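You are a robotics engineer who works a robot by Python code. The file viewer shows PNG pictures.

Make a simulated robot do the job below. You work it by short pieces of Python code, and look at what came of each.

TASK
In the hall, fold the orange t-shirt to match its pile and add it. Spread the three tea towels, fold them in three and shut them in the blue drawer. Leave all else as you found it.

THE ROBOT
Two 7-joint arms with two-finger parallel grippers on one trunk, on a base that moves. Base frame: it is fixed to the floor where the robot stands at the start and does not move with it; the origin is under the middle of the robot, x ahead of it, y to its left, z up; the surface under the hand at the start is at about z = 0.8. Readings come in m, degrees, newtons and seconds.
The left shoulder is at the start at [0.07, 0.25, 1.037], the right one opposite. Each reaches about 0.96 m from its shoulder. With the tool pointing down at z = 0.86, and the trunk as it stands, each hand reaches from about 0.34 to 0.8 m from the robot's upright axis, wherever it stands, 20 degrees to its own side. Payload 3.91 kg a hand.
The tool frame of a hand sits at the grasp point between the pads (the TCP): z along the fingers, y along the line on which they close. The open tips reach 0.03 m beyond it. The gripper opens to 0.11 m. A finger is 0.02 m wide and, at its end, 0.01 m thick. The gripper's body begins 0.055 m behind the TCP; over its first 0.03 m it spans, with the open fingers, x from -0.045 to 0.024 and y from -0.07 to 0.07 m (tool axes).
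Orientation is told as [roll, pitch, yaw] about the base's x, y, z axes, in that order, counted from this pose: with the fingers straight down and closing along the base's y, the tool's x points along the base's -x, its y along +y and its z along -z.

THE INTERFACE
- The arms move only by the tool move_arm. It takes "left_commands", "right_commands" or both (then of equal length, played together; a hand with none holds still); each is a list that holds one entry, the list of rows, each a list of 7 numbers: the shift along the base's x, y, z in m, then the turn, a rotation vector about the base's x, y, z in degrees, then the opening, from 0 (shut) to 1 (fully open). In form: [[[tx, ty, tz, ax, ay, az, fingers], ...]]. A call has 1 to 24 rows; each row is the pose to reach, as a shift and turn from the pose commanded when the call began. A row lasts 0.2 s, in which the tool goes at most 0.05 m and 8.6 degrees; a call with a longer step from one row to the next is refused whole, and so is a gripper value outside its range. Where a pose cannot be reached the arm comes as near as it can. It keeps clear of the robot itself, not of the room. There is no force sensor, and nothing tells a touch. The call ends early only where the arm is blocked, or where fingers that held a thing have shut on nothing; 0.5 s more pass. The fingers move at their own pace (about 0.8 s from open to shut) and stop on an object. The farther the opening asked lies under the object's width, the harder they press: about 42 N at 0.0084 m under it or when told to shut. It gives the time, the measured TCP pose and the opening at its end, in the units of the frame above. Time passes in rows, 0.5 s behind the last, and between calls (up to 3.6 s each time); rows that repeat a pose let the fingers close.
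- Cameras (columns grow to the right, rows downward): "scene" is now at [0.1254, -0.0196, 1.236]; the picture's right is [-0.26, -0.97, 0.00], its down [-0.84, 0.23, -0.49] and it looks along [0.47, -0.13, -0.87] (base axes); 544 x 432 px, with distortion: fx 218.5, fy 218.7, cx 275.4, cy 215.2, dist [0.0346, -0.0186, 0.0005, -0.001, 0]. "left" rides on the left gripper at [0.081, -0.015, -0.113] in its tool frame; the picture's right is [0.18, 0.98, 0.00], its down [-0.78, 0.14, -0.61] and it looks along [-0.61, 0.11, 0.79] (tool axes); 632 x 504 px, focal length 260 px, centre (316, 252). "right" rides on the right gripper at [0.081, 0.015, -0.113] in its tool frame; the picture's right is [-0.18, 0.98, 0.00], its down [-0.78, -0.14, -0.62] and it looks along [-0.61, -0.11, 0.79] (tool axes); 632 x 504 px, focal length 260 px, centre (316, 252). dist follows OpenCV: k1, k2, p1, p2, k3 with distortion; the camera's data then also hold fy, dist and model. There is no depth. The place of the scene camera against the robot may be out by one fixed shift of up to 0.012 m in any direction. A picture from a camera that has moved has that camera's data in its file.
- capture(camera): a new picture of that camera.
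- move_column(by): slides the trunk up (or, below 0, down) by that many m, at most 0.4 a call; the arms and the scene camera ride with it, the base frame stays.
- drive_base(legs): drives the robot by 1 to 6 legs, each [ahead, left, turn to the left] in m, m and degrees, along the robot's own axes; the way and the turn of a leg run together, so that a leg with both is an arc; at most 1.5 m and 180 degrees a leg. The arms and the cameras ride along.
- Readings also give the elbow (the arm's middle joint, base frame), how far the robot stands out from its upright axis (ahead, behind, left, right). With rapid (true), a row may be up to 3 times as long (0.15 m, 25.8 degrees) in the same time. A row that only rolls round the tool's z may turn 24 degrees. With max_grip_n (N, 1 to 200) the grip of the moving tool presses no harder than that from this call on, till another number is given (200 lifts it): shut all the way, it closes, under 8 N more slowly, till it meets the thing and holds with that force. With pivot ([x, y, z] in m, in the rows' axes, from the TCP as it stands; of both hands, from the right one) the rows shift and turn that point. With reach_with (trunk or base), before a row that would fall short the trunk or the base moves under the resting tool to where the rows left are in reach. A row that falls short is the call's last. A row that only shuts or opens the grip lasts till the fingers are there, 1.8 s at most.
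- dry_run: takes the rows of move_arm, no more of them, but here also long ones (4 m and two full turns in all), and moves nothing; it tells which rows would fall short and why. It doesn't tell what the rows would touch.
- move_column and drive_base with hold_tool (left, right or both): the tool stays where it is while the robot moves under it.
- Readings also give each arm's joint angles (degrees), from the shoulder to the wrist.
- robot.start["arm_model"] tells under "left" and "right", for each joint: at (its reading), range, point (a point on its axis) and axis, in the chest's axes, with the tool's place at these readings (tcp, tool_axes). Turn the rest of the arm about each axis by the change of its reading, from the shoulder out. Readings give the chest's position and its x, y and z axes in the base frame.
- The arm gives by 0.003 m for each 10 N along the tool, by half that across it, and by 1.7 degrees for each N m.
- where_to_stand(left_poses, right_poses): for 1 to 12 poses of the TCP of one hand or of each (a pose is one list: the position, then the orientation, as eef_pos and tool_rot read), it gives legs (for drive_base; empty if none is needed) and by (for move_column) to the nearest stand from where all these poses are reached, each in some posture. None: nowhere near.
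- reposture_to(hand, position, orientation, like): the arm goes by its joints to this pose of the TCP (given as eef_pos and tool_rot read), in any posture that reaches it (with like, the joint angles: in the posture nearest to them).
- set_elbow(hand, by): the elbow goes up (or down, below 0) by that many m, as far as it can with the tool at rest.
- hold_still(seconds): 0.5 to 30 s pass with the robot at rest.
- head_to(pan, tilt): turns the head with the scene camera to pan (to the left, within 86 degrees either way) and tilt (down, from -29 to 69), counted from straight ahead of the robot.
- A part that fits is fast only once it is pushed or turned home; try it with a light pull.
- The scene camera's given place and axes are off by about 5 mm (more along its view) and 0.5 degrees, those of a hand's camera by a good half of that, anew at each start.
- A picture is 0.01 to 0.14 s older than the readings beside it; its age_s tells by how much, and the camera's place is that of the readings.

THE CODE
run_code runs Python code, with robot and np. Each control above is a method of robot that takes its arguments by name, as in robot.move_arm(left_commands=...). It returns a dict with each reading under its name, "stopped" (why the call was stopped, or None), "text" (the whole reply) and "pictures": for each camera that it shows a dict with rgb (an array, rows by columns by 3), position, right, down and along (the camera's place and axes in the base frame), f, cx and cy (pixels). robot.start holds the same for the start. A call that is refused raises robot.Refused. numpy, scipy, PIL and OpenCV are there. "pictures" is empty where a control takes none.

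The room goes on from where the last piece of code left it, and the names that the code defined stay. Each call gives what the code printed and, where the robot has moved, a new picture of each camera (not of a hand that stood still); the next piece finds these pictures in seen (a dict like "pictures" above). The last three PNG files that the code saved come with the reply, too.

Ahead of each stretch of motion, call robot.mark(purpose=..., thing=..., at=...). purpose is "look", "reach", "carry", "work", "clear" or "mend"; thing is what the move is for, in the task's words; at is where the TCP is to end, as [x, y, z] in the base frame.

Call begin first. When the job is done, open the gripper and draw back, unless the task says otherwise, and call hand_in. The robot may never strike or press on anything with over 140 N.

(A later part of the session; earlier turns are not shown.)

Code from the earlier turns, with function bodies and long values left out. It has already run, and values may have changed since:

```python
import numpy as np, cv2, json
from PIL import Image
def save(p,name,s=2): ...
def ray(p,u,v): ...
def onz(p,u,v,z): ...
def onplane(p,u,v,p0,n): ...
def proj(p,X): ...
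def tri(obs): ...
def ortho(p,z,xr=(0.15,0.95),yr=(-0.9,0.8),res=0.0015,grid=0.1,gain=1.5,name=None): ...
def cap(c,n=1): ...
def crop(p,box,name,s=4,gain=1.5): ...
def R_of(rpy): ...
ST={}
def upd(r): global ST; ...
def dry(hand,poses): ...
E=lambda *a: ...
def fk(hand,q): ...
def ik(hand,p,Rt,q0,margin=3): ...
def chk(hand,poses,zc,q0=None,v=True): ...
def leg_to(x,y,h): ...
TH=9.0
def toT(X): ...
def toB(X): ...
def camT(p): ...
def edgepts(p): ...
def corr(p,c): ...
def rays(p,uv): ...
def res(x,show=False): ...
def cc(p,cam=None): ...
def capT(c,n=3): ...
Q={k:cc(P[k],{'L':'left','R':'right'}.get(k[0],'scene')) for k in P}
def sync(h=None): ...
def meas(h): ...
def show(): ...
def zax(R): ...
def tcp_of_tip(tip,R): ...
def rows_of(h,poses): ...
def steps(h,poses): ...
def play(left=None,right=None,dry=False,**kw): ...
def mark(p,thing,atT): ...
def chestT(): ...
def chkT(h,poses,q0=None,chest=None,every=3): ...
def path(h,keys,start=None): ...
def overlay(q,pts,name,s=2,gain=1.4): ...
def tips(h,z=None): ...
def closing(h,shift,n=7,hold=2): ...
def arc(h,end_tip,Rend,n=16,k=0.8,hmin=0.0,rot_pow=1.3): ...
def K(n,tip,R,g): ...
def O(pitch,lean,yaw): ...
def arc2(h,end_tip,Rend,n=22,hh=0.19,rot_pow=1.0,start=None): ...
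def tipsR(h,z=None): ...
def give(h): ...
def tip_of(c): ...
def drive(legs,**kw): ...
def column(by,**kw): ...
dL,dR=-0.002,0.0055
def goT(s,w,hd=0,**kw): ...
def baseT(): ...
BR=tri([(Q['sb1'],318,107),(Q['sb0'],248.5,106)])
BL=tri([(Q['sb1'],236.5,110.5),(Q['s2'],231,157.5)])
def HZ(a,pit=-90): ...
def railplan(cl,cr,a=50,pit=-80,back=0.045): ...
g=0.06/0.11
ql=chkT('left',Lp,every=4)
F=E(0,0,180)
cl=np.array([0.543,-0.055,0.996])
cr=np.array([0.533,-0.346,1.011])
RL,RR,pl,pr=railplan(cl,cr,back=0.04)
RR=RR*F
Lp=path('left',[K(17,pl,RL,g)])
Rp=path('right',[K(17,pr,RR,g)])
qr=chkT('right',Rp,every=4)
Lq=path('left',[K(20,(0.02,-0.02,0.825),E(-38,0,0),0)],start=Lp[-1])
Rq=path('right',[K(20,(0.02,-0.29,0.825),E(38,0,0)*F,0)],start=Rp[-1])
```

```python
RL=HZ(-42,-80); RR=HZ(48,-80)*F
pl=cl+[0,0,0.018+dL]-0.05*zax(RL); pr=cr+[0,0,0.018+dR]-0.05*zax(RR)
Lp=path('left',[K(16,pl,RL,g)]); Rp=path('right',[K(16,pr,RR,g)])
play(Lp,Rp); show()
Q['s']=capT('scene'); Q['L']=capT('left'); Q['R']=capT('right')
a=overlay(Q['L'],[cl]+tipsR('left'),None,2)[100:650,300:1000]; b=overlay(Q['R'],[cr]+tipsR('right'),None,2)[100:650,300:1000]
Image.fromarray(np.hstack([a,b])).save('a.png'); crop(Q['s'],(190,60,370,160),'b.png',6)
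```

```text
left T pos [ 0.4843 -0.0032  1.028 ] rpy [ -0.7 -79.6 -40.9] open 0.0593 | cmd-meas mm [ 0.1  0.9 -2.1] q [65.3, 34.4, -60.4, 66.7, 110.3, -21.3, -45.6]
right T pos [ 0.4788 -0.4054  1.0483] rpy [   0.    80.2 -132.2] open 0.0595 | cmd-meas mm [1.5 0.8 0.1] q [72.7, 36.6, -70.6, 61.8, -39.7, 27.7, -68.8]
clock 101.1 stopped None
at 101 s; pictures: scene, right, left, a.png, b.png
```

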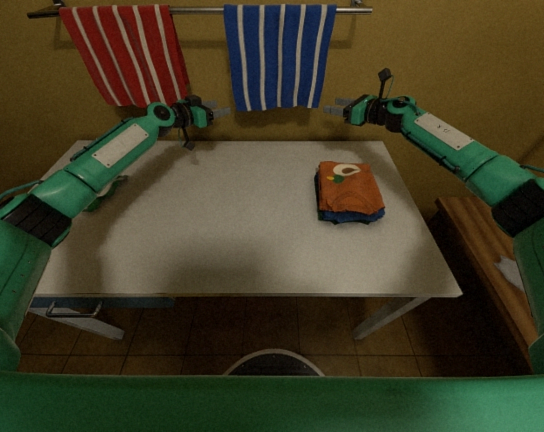

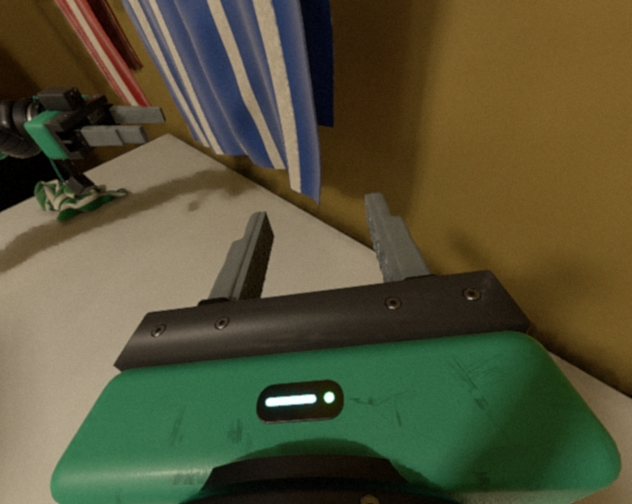

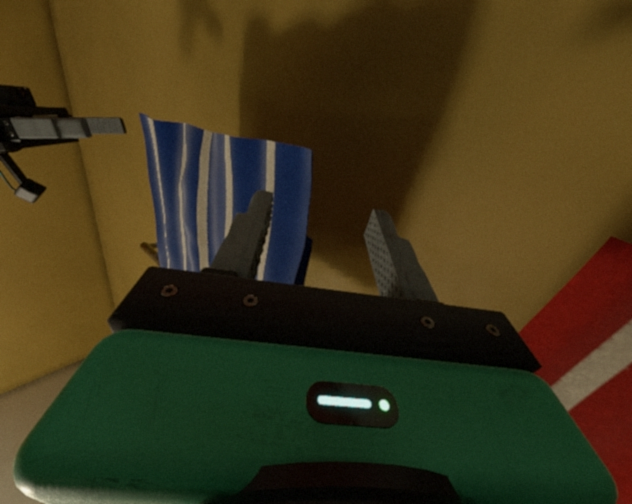

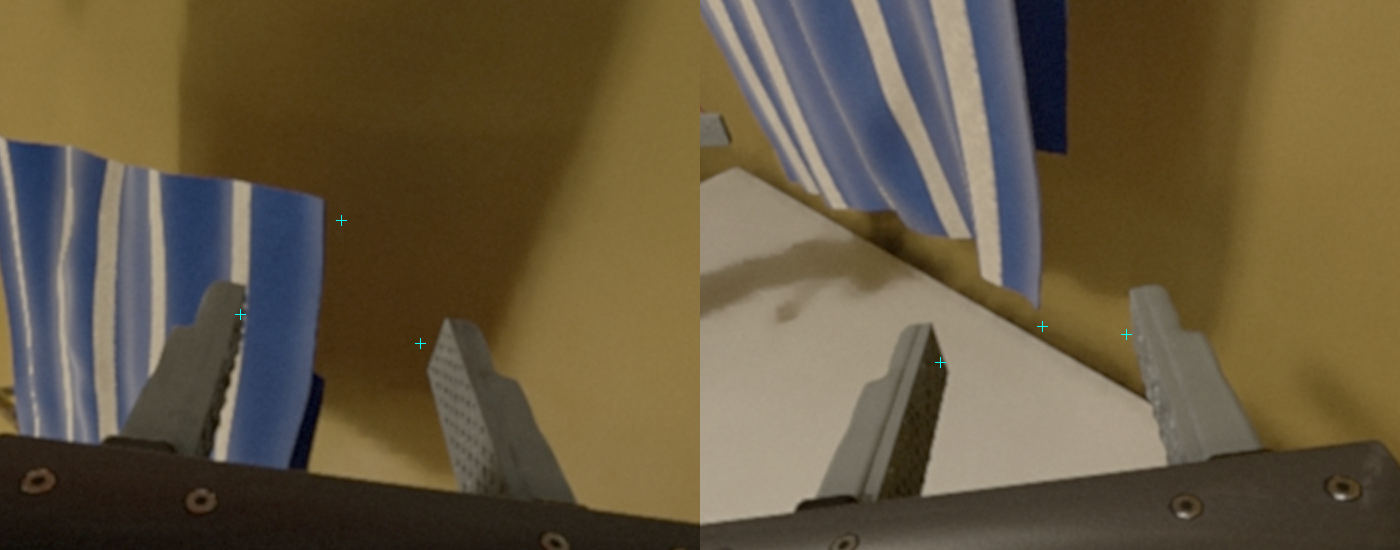

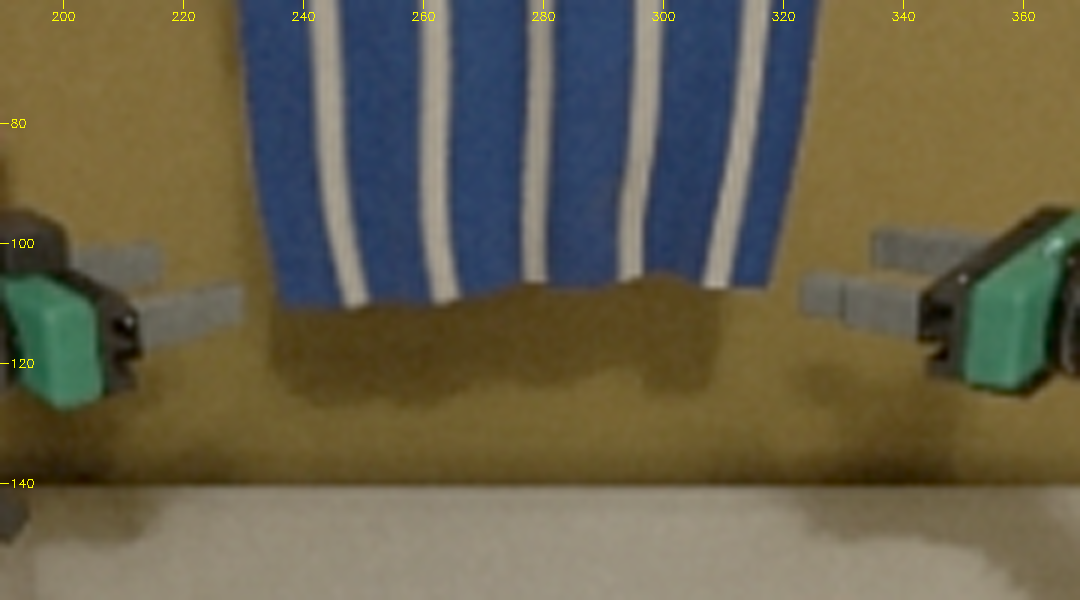

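```python
cl,e=tri([(Q['L'],311,149),(Q['s'],236.3,110.7)]); print(cl,e)
cr,e=tri([(Q['R'],319,203.5),(Q['s'],317.7,107.3)]); print(cr,e)
print(tri([(Q['R'],319,203.5),(Q['L'],141,113)]))
# keep each hand's own line of sight: put the corner on that camera's ray
def onray(q,u,v,X):
    o,d=ray(q,u,v); return o+d*np.dot(X-o,d)
cl=onray(Q['L'],311,149,cl); cr=onray(Q['R'],319,203.5,cr); print(cl,cr)
pl=cl+[0,0,0.014]+0.028*zax(RL); pr=cr+[0,0,0.014]+0.028*zax(RR)
Lp=path('left',[K(6,pl,RL,g)]); Rp=path('right',[K(6,pr,RR,g)])
r=play(Lp,Rp,dry=True)
if 'every row' in r['text']:
    play(Lp,Rp); show()
```

```text
[ 0.5395 -0.0598  0.993 ] [0.003958770404068666, 0.003958770404068642]
[ 0.533  -0.3454  1.0153] [0.003997230317941652, 0.003997230317941614]
(array([ 0.5331, -0.3431,  1.0112]), [0.006423107299237033, 0.006423107299236958])
[ 0.5383 -0.0618  0.9898] [ 0.5348 -0.3438  1.0185]
left 6 rows, max step [0.018 0.   ]
right 6 rows, max step [0.018 0.   ]
every row is in reach
left T pos [ 0.536  -0.0612  1.0069] rpy [ -2.3 -79.8 -39.4] open 0.0593 | cmd-meas mm [ 0.9  0.7 -2.8] q [66.0, 20.3, -54.4, 48.9, 112.1, -24.8, -57.3]
right T pos [ 0.5316 -0.3479  1.0335] rpy [  -0.5   80.2 -132.6] open 0.0595 | cmd-meas mm [ 2.   2.6 -0.7] q [73.9, 22.9, -68.0, 44.0, -39.8, 31.4, -74.4]
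clock 103.5 stopped None
at 103 s; pictures: scene, right, left
```

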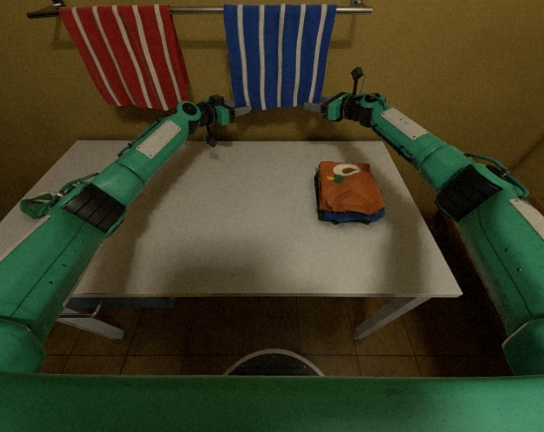

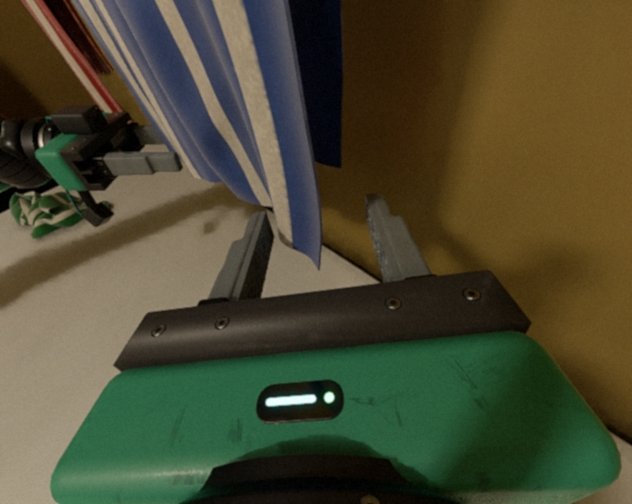

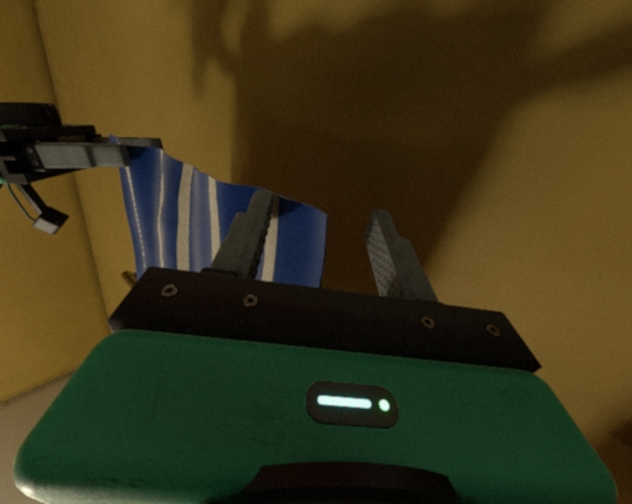

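```python
play(closing('left',(0,0,0.002),n=5,hold=1),closing('right',(0,0,0.002),n=5,hold=1)); show()
```

```text
left T pos [ 0.5359 -0.0605  1.0093] rpy [ -0.8 -79.8 -41. ] open 0.0019 | cmd-meas mm [ 1.   0.  -3.2] q [67.0, 20.9, -56.6, 49.1, 114.6, -24.1, -58.0]
right T pos [ 0.532  -0.3473  1.0354] rpy [   0.5   80.1 -131.6] open 0.0019 | cmd-meas mm [ 1.6  2.  -0.6] q [74.2, 22.9, -68.1, 44.0, -40.0, 31.5, -74.1]
clock 110.8 stopped None
at 111 s; pictures: scene, right, left
```

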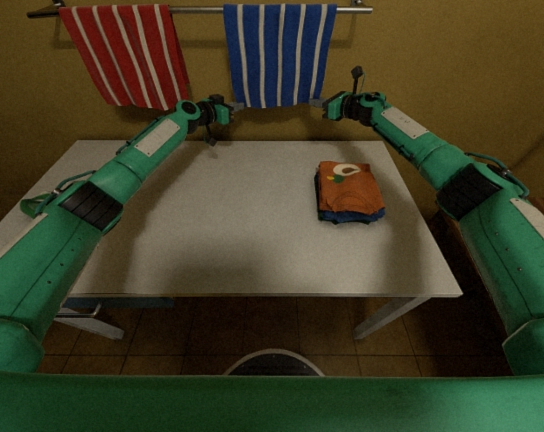

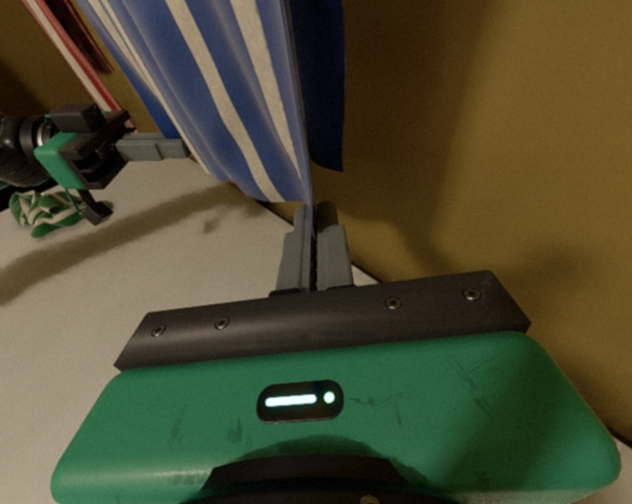

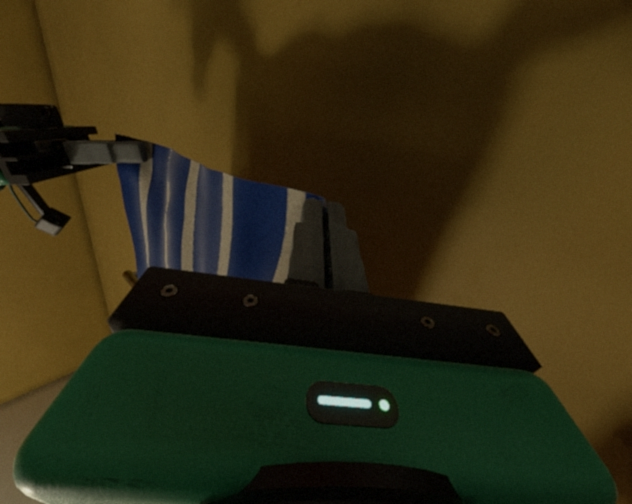

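```python
def ORI(h,phi,a=45,p0=-90):  # side grip turned by phi about the table's w axis
    return E(0,phi,0)*(HZ(-a,p0) if h=='left' else HZ(a,p0)*F)
def both(keys,half):
    Lk=[K(n,(s,w+half,z+dL),ORI('left',phi,a),g) for n,s,w,z,phi,a,g in keys]
    Rk=[K(n,(s,w-half,z+dR),ORI('right',phi,a),g) for n,s,w,z,phi,a,g in keys]
    return path('left',Lk),path('right',Rk)
Lp,Rp=both([(8,0.36,-0.185,1.12,28,44,0),(10,0.11,-0.16,1.32,48,42,0)],0.125)
print(steps('left',Lp),steps('right',Rp))
L2,R2=both([(8,0.36,-0.185,1.12,28,44,0),(10,0.11,-0.16,1.32,48,42,0),(10,0.44,-0.155,1.30,48,42,0),(10,0.22,-0.155,1.05,75,40,0),(10,-0.005,-0.155,0.825,90,38,0)],0.125)
chkT('left',L2,every=6); chkT('right',R2,every=6)
r=play(L2,R2,dry=True)
if 'every row' in r['text']:
    mark('carry','blue tea towel: off the rail, to be spread on the table',(0.11,-0.03,1.33))
    play(Lp,Rp); show()
```

```text
(np.float64(0.03969470548602218), np.float64(2.7312019467060473)) (np.float64(0.03975295468158965), np.float64(2.821579663052036))
left 0 [ 0.52 -0.06  1.01] err 0.0 0.0 [ 68.  23. -60.  52. 114. -24. -52.] elb [0.04 0.2  1.04]
left 6 [ 0.37 -0.04  1.11] err 0.0 0.0 [ 85.  48. -84.  94.  88. -22.  16.] elb [-0.03  0.34  1.15]
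left 12 [ 0.19 -0.02  1.25] err 0.0 0.0 [103.  62. -78. 119.  93. -45.  43.] elb [-0.11  0.4   1.22]
left 18 [ 0.1  -0.01  1.33] err 0.0 0.0 [114.  63. -72. 120. 109. -62.  51.] elb [-0.13  0.41  1.26]
left 24 [ 0.35 -0.01  1.32] err 0.0 0.0 [105.  42. -75.  77. 110. -62.  22.] elb [-0.01  0.31  1.26]
left 30 [ 0.39 -0.01  1.27] err 0.0 0.0 [102.  37. -76.  67. 112. -66.  19.] elb [0.01 0.28 1.25]
left 36 [ 0.24 -0.01  1.1 ] err 0.0 0.0 [ 92.  55. -83. 103. 110. -58.  38.] elb [-0.06  0.37  1.18]
left 42 [ 0.09 -0.01  0.94] err 0.0 0.0 [ 79.  66. -93. 125.  97. -46.  49.] elb [-0.13  0.42  1.14]
left 47 [-0.01 -0.01  0.85] err 0.0 0.0 [  70.   68. -101.  131.   85.  -39.   55.] elb [-0.15  0.42  1.11]
right 0 [ 0.52 -0.34  1.04] err 0.0 0.0 [ 75.  25. -72.  48. -41.  29. -68.] elb [ 0.04 -0.59  1.09]
right 6 [ 0.37 -0.33  1.12] err 0.0 0.0 [ 109.   43. -117.   92.  -39.    6.  -20.] elb [-0.03 -0.7   1.27]
right 12 [ 0.19 -0.32  1.26] err 0.0 0.0 [ 155.   41. -144.  118.  -34.    9.   11.] elb [-0.17 -0.7   1.45]
right 18 [ 0.1  -0.3   1.34] err 0.0 0.0 [ 166.   45. -135.  119.  -37.   30.   32.] elb [-0.23 -0.71  1.46]
right 24 [ 0.35 -0.3   1.33] err 0.0 0.0 [ 132.   30. -121.   76.  -31.   40.    8.] elb [-0.05 -0.63  1.41]
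right 30 [ 0.39 -0.3   1.28] err 0.0 0.0 [ 125.   26. -121.   66.  -28.   47.    7.] elb [-0.01 -0.6   1.38]
right 36 [ 0.24 -0.3   1.1 ] err 0.0 0.0 [ 129.   36. -134.  102.  -31.   31.   20.] elb [-0.05 -0.67  1.37]
right 42 [ 0.09 -0.3   0.95] err 0.0 0.0 [ 121.   39. -144.  125.  -59.   12.   45.] elb [-0.04 -0.68  1.33]
right 47 [-0.01 -0.3   0.85] err 0.0 0.0 [ 103.   44. -139.  131. -110.   16.   88.] elb [-0.03 -0.71  1.22]
left 48 rows, max step [0.049 2.731]
right 48 rows, max step [0.049 2.822]
every row is in reach
left T pos [ 0.0942 -0.0154  1.3373] rpy [-41.8 -41.8   0.1] open 0.0018 | cmd-meas mm [ 0.9  0.5 -2.7] q [117.7, 63.6, -74.3, 121.3, 110.1, -61.5, 52.2]
right T pos [ 0.0931 -0.3067  1.3431] rpy [ -41.5   42.5 -179.8] open 0.0019 | cmd-meas mm [ 2.   1.6 -1. ] q [168.3, 45.0, -136.2, 120.9, -37.1, 29.5, 32.5]
clock 116.2 stopped None
at 116 s; pictures: scene, right, left
```

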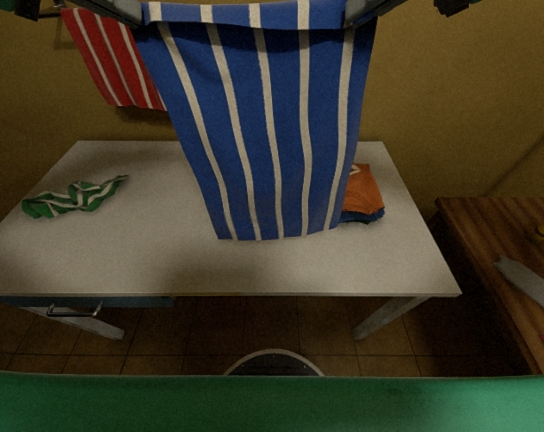

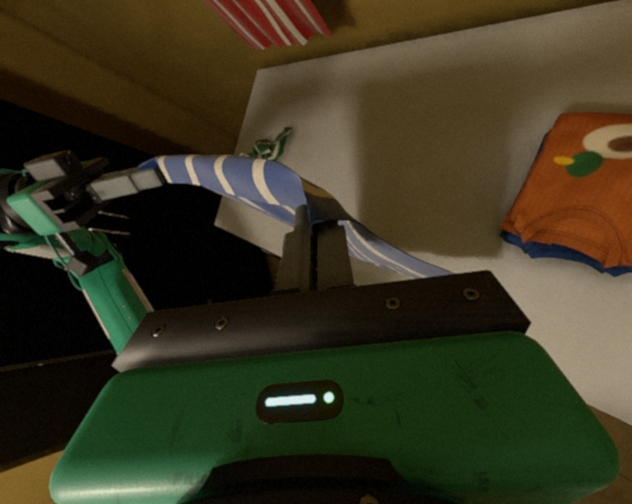

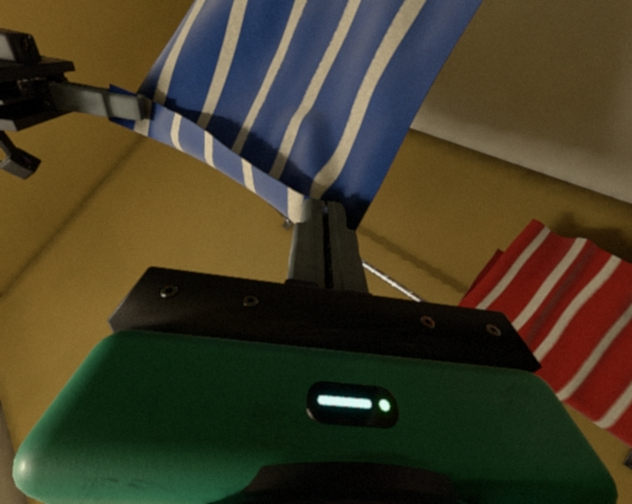

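```python
Q['s']=capT('scene')
for uv in[(219,239),(277,239),(337,228)]: print(onplane(Q['s'],*uv,(0.125,0,0),(1,0,0)))
Lp,Rp=both([(11,0.44,-0.145,1.305,48,42,0),(3,0.43,-0.145,1.25,54,42,0),(6,0.29,-0.145,1.12,70,40,0)],0.126)
print(steps('left',Lp),steps('right',Rp))
mark('work','blue tea towel: spread it on the table',(0.0,-0.01,0.85))
play(Lp,Rp); show()
```

```text
[ 0.125  -0.0175  0.7943]
[ 0.125  -0.201   0.7926]
[ 0.125  -0.3787  0.8522]
(np.float64(0.041965908367166634), np.float64(2.687284728365071)) (np.float64(0.041954381757886156), np.float64(2.6872847283650696))
left T pos [ 0.2815 -0.0004  1.1416] rpy [-39.9 -20.   -0.1] open 0.0018 | cmd-meas mm [ 0.6  0.7 -2. ] q [96.6, 51.5, -83.5, 94.1, 113.6, -61.2, 33.4]
right T pos [ 0.28   -0.2925  1.1473] rpy [ -39.7   20.3 -180. ] open 0.0019 | cmd-meas mm [ 2.1  2.2 -0.2] q [123.8, 36.5, -122.3, 93.9, -40.9, 38.9, 26.4]
clock 125.3 stopped None
at 125 s; pictures: scene, right, left
```

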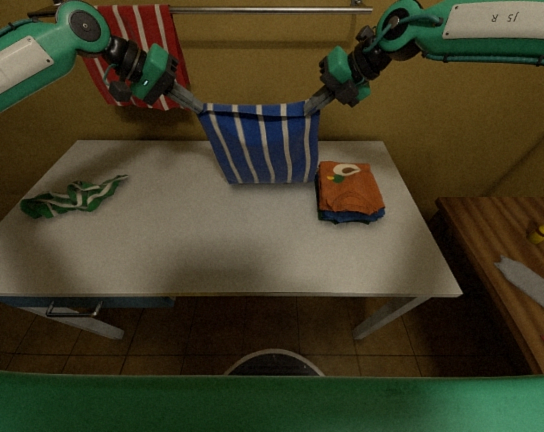

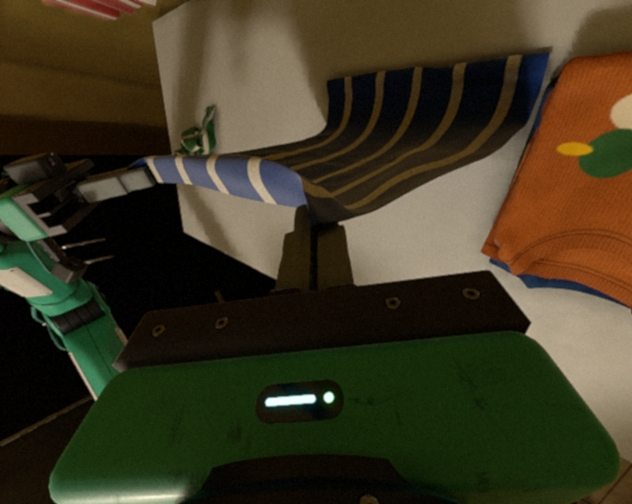

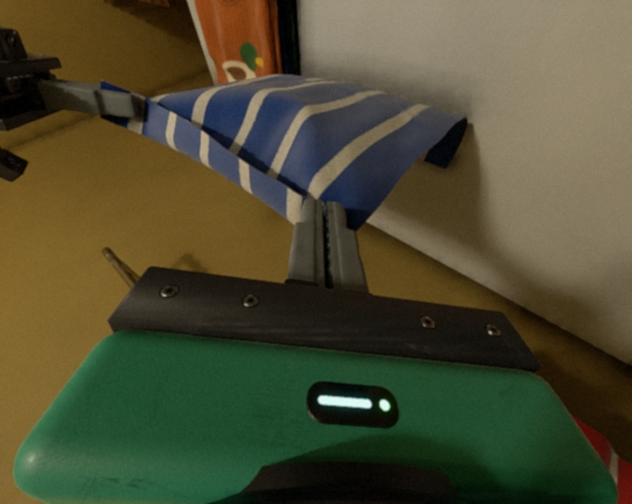

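```python
Lp,Rp=both([(7,0.11,-0.143,0.94,85,39,0),(6,-0.008,-0.143,0.824,90,37,0)],0.127)
r=play(Lp,Rp,dry=True)
if 'every row' in r['text']:
    play(Lp,Rp); show()
    Q['s']=capT('scene'); ortho(Q['s'],0.802,xr=(-0.1,0.6),yr=(-0.6,0.15),res=0.001,grid=0.05,name='a.png');
```

```text
left 13 rows, max step [0.043 2.148]
right 13 rows, max step [0.043 2.148]
every row is in reach
left T pos [-0.0094  0.0016  0.8485] rpy [-36.9   0.1  -0. ] open 0.0018 | cmd-meas mm [ 1.4  0.4 -2.5] q [73.1, 70.2, -104.8, 131.5, 86.2, -39.0, 53.8]
right T pos [-0.0098 -0.29    0.8539] rpy [-36.6   0.3 179.9] open 0.0019 | cmd-meas mm [ 1.8  1.9 -0.4] q [91.0, 49.3, -124.4, 132.0, -110.8, 28.7, 85.1]
clock 129.8 stopped None
at 130 s; pictures: scene, right, left, a.png
```

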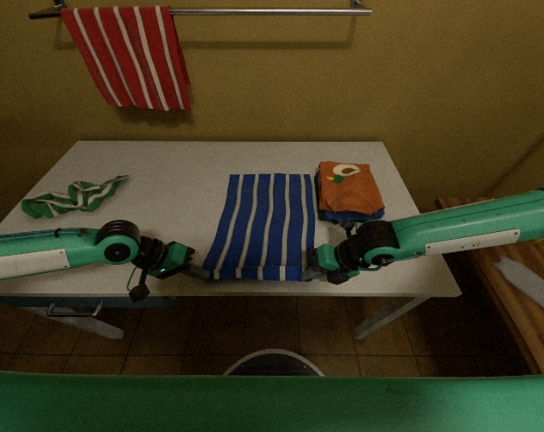

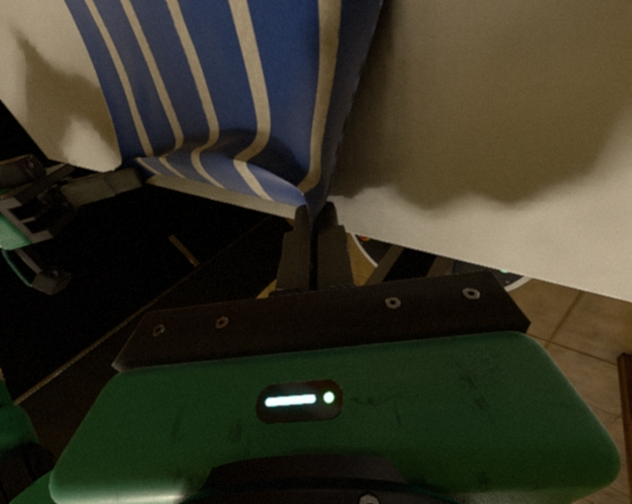

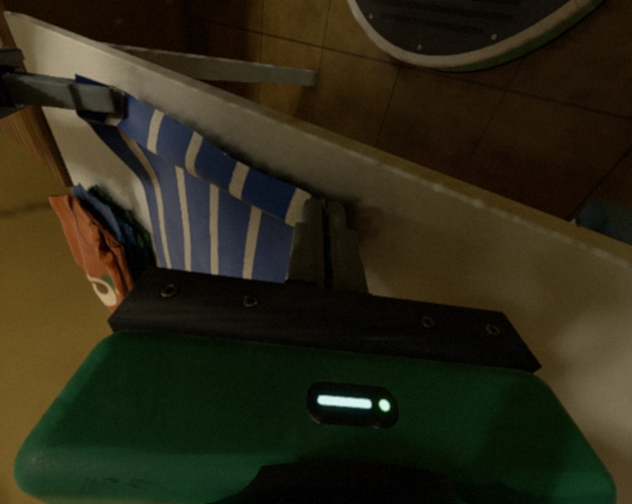

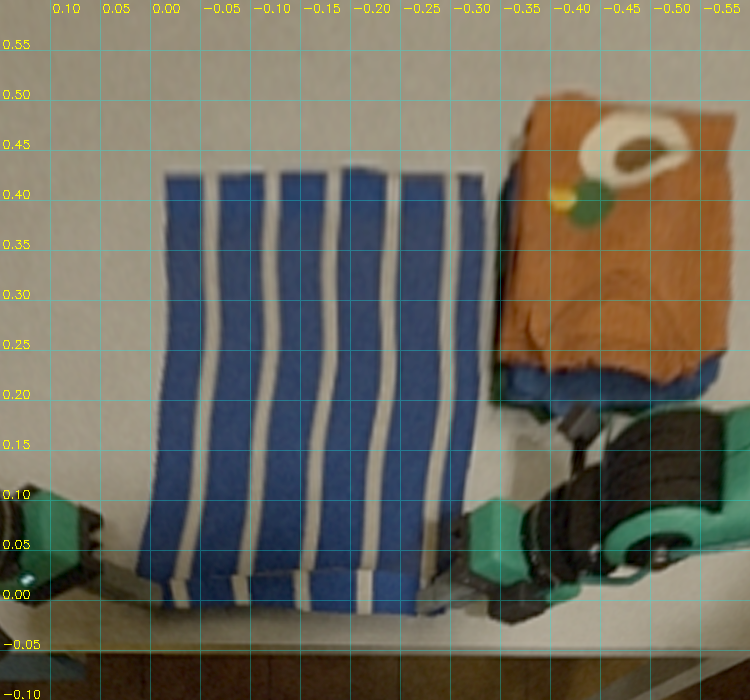

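```python
Lp,Rp=both([(4,-0.038,-0.152,0.818,90,37,0)],0.130)
play(Lp,Rp); show()
Q['s']=capT('scene'); ortho(Q['s'],0.802,xr=(-0.1,0.6),yr=(-0.6,0.15),res=0.001,grid=0.05,name='a.png');
```

```text
left T pos [-0.0392 -0.0059  0.8429] rpy [-37.1   0.2  -0.2] open 0.0018 | cmd-meas mm [ 1.2  2.  -2.9] q [70.6, 71.0, -105.8, 135.3, 79.3, -37.7, 58.9]
right T pos [-0.0399 -0.3012  0.8483] rpy [-36.7   0.3 179.9] open 0.0019 | cmd-meas mm [ 1.9  1.2 -0.8] q [87.6, 53.0, -124.1, 135.9, -117.6, 30.2, 87.9]
clock 131.1 stopped None
at 131 s; pictures: scene, right, left, a.png
```

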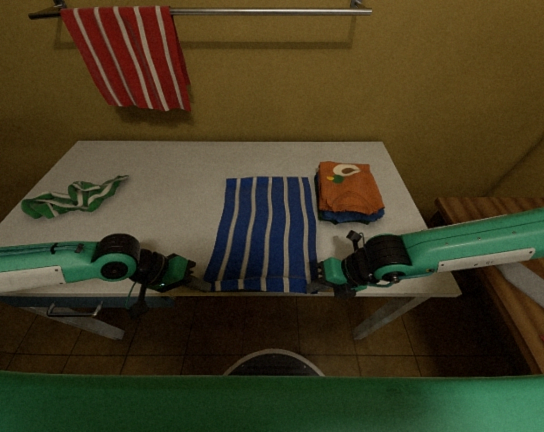

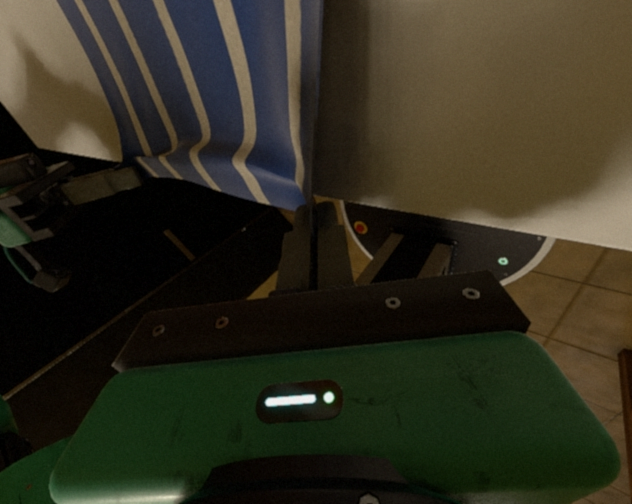

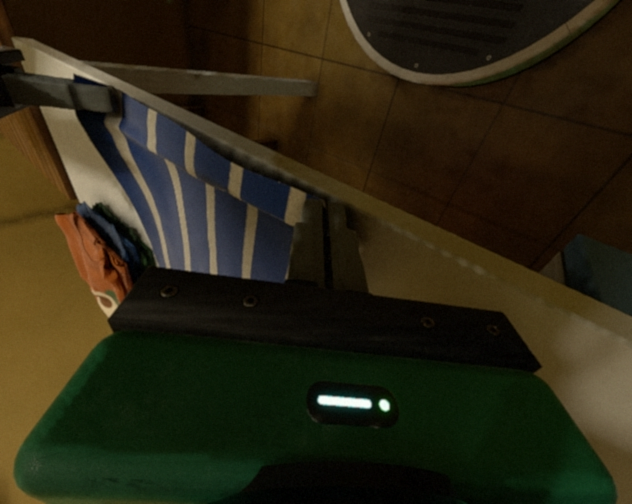

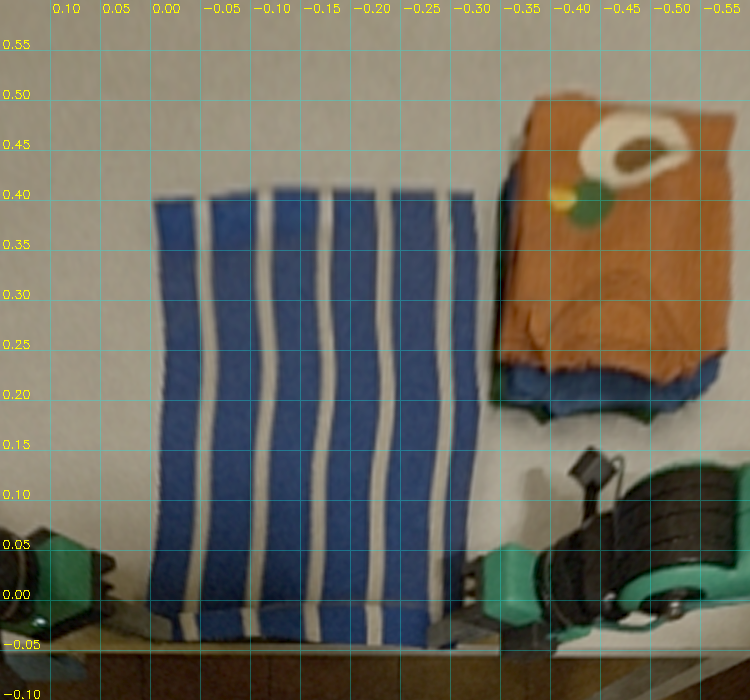

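```python
g=0.024/0.11
OL,OR_=ORI('left',90,37),ORI('right',90,37)
Lp=path('left',[K(2,(-0.038,-0.021,0.818+dL),OL,g),K(4,(-0.038,0.025,0.836+dL),OL,g),K(7,(0.05,0.07,0.97),E(-5,0,-10),0.4)])
Rp=path('right',[K(2,(-0.038,-0.283,0.818+dR),OR_,g),K(4,(-0.038,-0.329,0.836+dR),OR_,g),K(7,(0.05,-0.38,0.97),E(5,0,-145),0.4)])
print(steps('left',Lp),steps('right',Rp))
mark('clear','blue tea towel',Lp[-1][0])
play(Lp,Rp); show()
Q['s']=Q['sblue']=capT('scene'); ortho(Q['s'],0.802,xr=(-0.1,0.6),yr=(-0.6,0.75),res=0.0012,grid=0.05,name='a.png');
```

```text
(np.float64(0.032699171825584364), np.float64(4.783871036236202)) (np.float64(0.03127668993991782), np.float64(7.737153210250102))
left T pos [0.0491 0.0716 1.0018] rpy [-4.7  0.  -9.8] open 0.044 | cmd-meas mm [ 1.3  1.  -1.9] q [96.7, 65.2, -94.5, 129.8, 95.7, -85.4, 55.1]
right T pos [ 0.0471 -0.3801  1.0008] rpy [   5.3    0.1 -144.7] open 0.0443 | cmd-meas mm [ 1.4  2.3 -0.9] q [116.4, 44.6, -116.9, 130.4, -84.6, 76.1, 45.2]
clock 135.0 stopped None
at 135 s; pictures: scene, right, left, a.png
```

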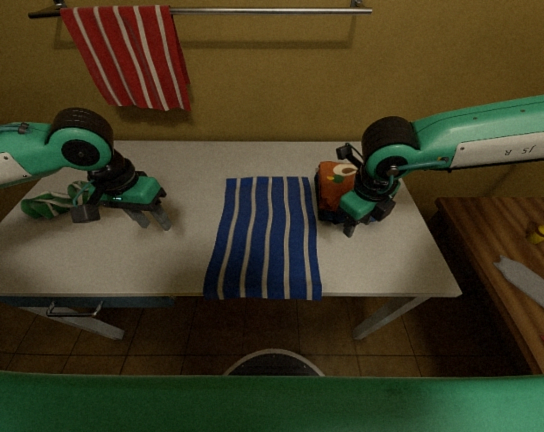

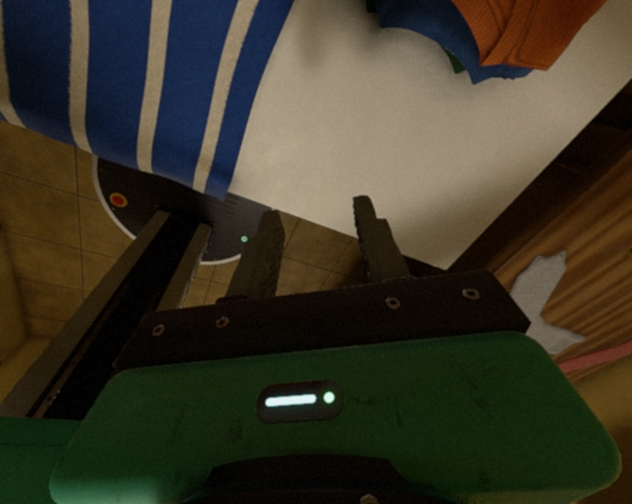

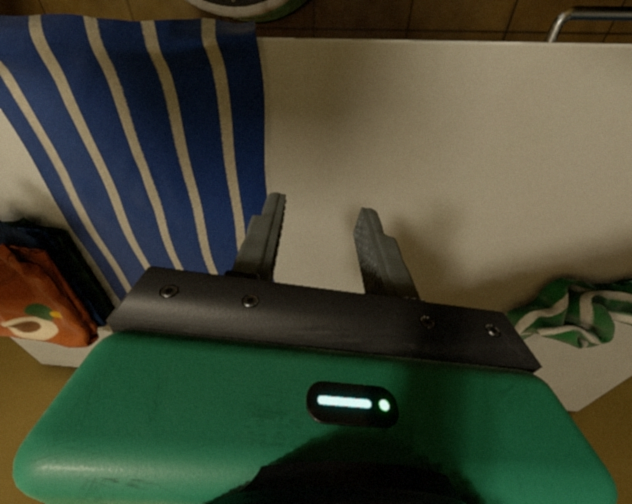

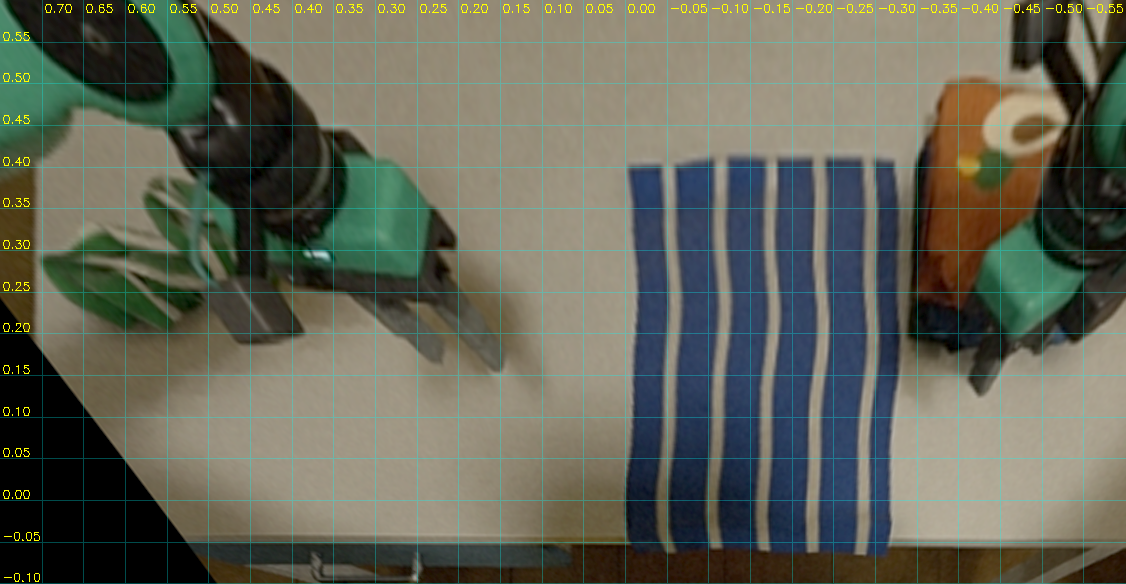

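```python
mark('reach','green tea towel',(0.05,0.62,1.0))
goT(-0.37,0.36); print(baseT())
Q['sg']=capT('scene',4); Q['Lg']=capT('left'); Q['Rg']=capT('right')
upd(robot.head_to(pan=86,tilt=40)); Q['w2']=capT('scene',6)
crop(Q['w2'],(0,0,544,432),'a.png',2,gain=2.2)
upd(robot.head_to(pan=8,tilt=50)); Q['s']=capT('scene',4)
crop(Q['s'],(170,130,350,270),'b.png',6)
```

```text
(array([-0.38 ,  0.357]), 0.3)
at 142 s; pictures: scene, right, left, a.png, b.png
```

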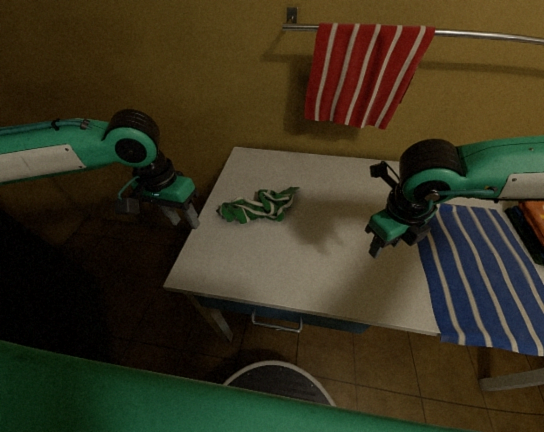

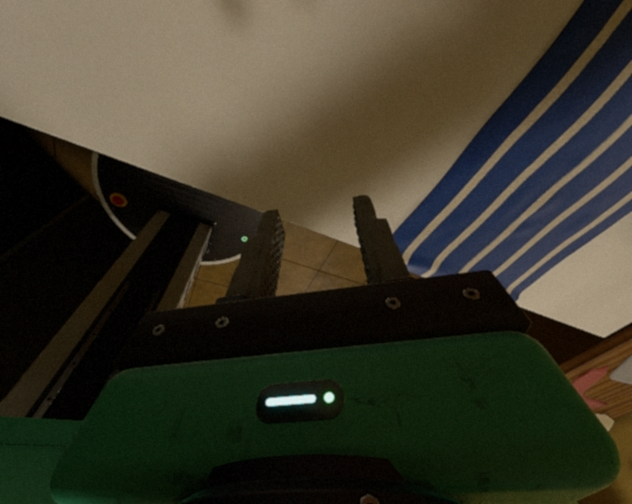

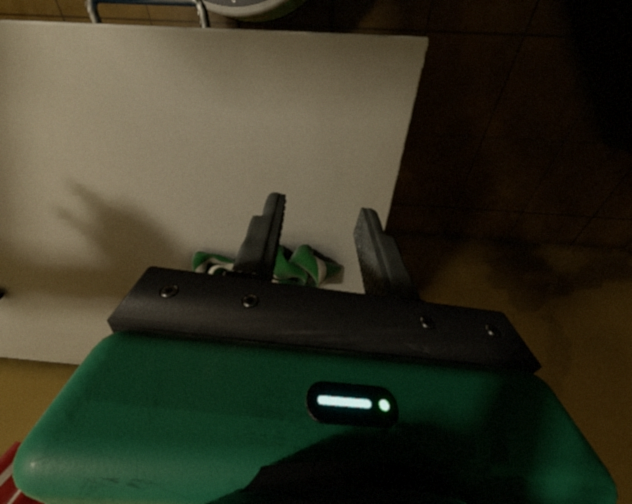

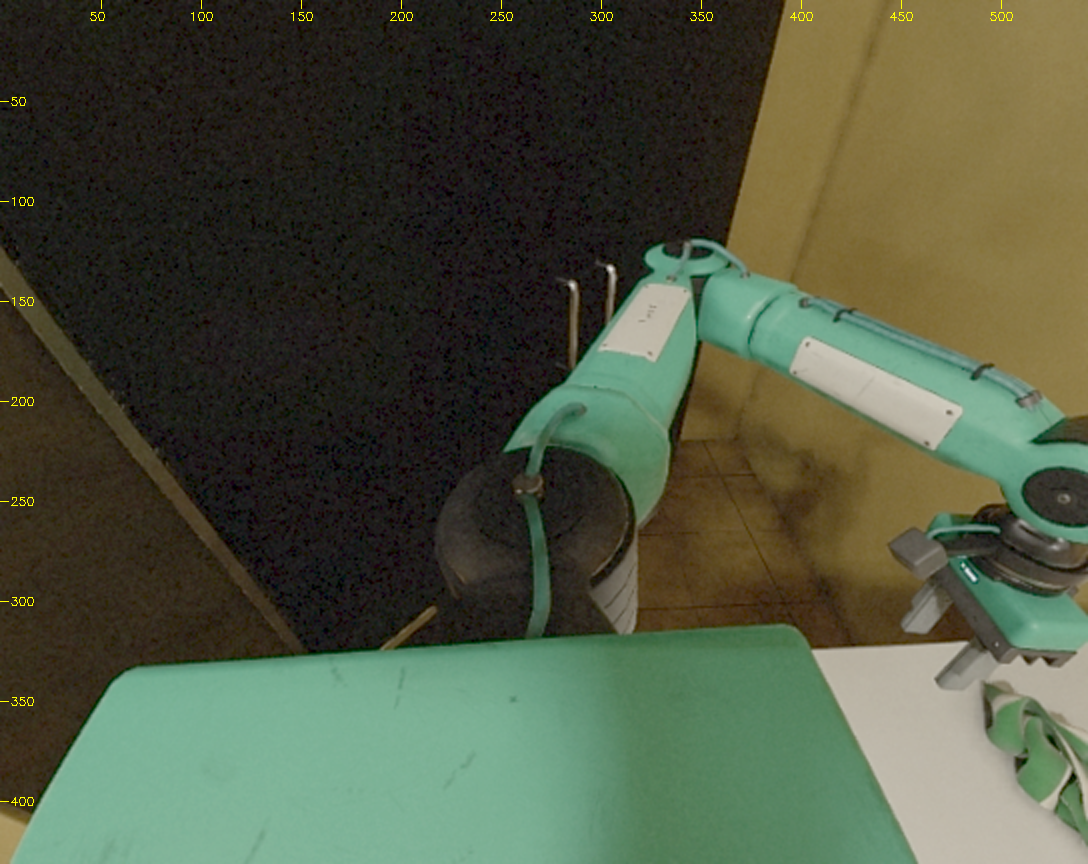

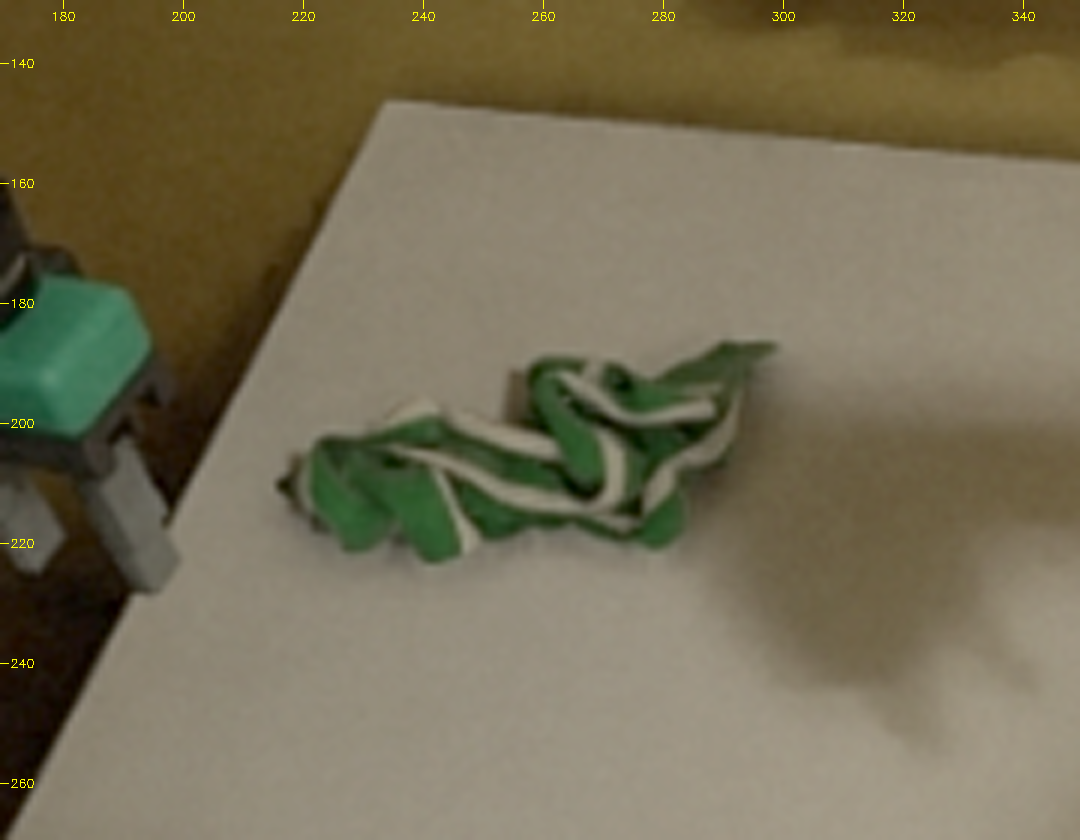

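```python
print('handles',tri([(Q['l86'],196.5,161),(Q['w2'],285,141)]),tri([(Q['l86'],217,157),(Q['w2'],305,132)]))
for q,uvs in((Q['l86'],[(2,310),(87,431)]),(Q['w2'],[(2,130),(150,325)])):
    for uv in uvs:
        o,d=ray(q,*uv); print(o[:2].round(2),np.degrees(np.arctan2(d[1],d[0])).round(1))
crop(Q['L0'],(420,0,632,230),'a.png',4.5,gain=1.8); crop(Q['L2'],(425,130,632,260),'b.png',5,gain=1.8); crop(Q['l86'],(370,290,544,425),'c.png',6,gain=1.8)
```

```text
handles (array([-0.2449,  1.1275,  1.1468]), [0.0046587583410403035, 0.00465875834104004]) (array([-0.1732,  1.1891,  1.1502]), [0.006371731109214023, 0.006371731109213899])
[-0.15  0.28] 136.8
[-0.15  0.28] 136.6
[-0.31  0.46] 137.1
[-0.31  0.46] 137.4
at 142 s; pictures: a.png, b.png, c.png
```

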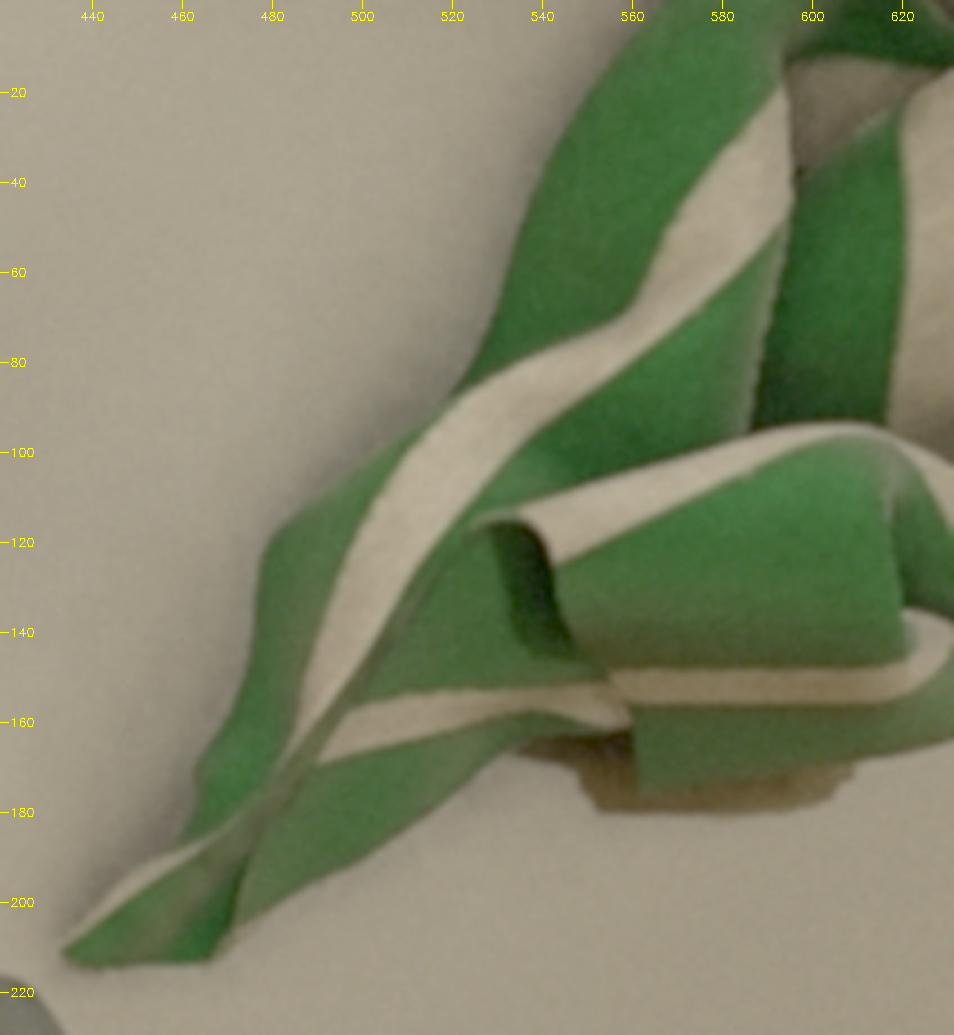

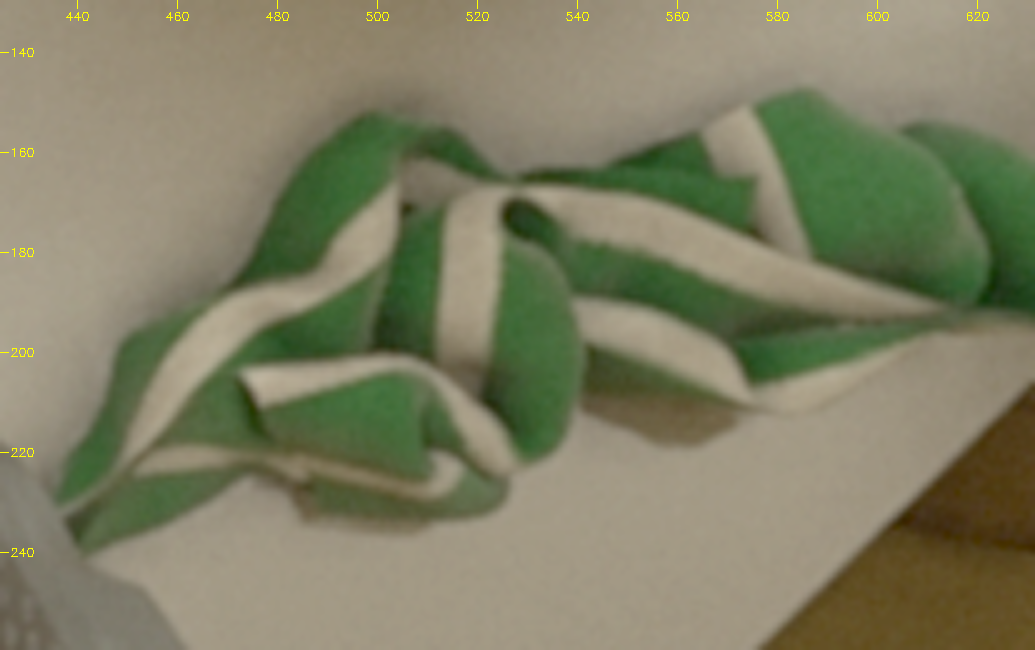

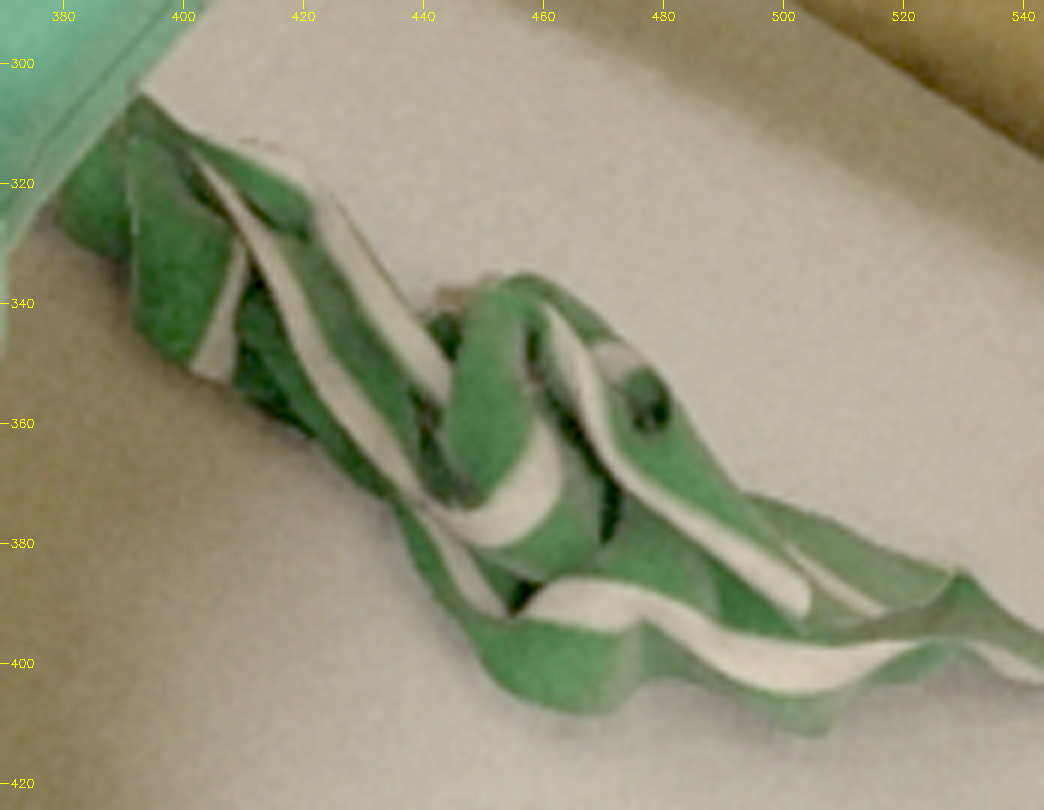

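```python
print('B',tri([(Q['L0'],561,176),(Q['L2'],487,231)]),onz(Q['L0'],561,176,0.80))
print('tip',tri([(Q['L0'],433,211),(Q['s'],298.7,187.3)]),tri([(Q['L0'],433,211),(Q['L3'],465,257)]))
print('s4 end',tri([(Q['L0'],528,115),(Q['L2'],473,203.5)]))
crop(Q['L3'],(450,100,632,280),'a.png',5.5,gain=1.8)
ims=[ortho(Q[k],0.81,xr=(0.15,0.48),yr=(0.3,0.72),res=0.0007,grid=0.05,gain=1.8) for k in ['L0','L2']]
Image.fromarray(np.hstack(ims)).save('b.png')
ims=[ortho(Q[k],0.81,xr=(0.15,0.48),yr=(0.3,0.72),res=0.0007,grid=0.05,gain=1.8) for k in ['l86','s']]
Image.fromarray(np.hstack(ims)).save('c.png')
```

```text
B (array([0.3544, 0.4926, 0.8115]), [0.0024150466029901688, 0.0024150466029903474]) [0.3602 0.5071 0.8   ]
tip (array([0.3957, 0.373 , 0.8182]), [0.00048113960557773103, 0.00048113960557769726]) (array([0.4044, 0.3815, 0.8028]), [3.619322123940949e-05, 3.619322123946075e-05])
s4 end (array([0.2985, 0.4169, 0.8328]), [0.0006143600397539558, 0.0006143600397538071])
at 142 s; pictures: a.png, b.png, c.png
```

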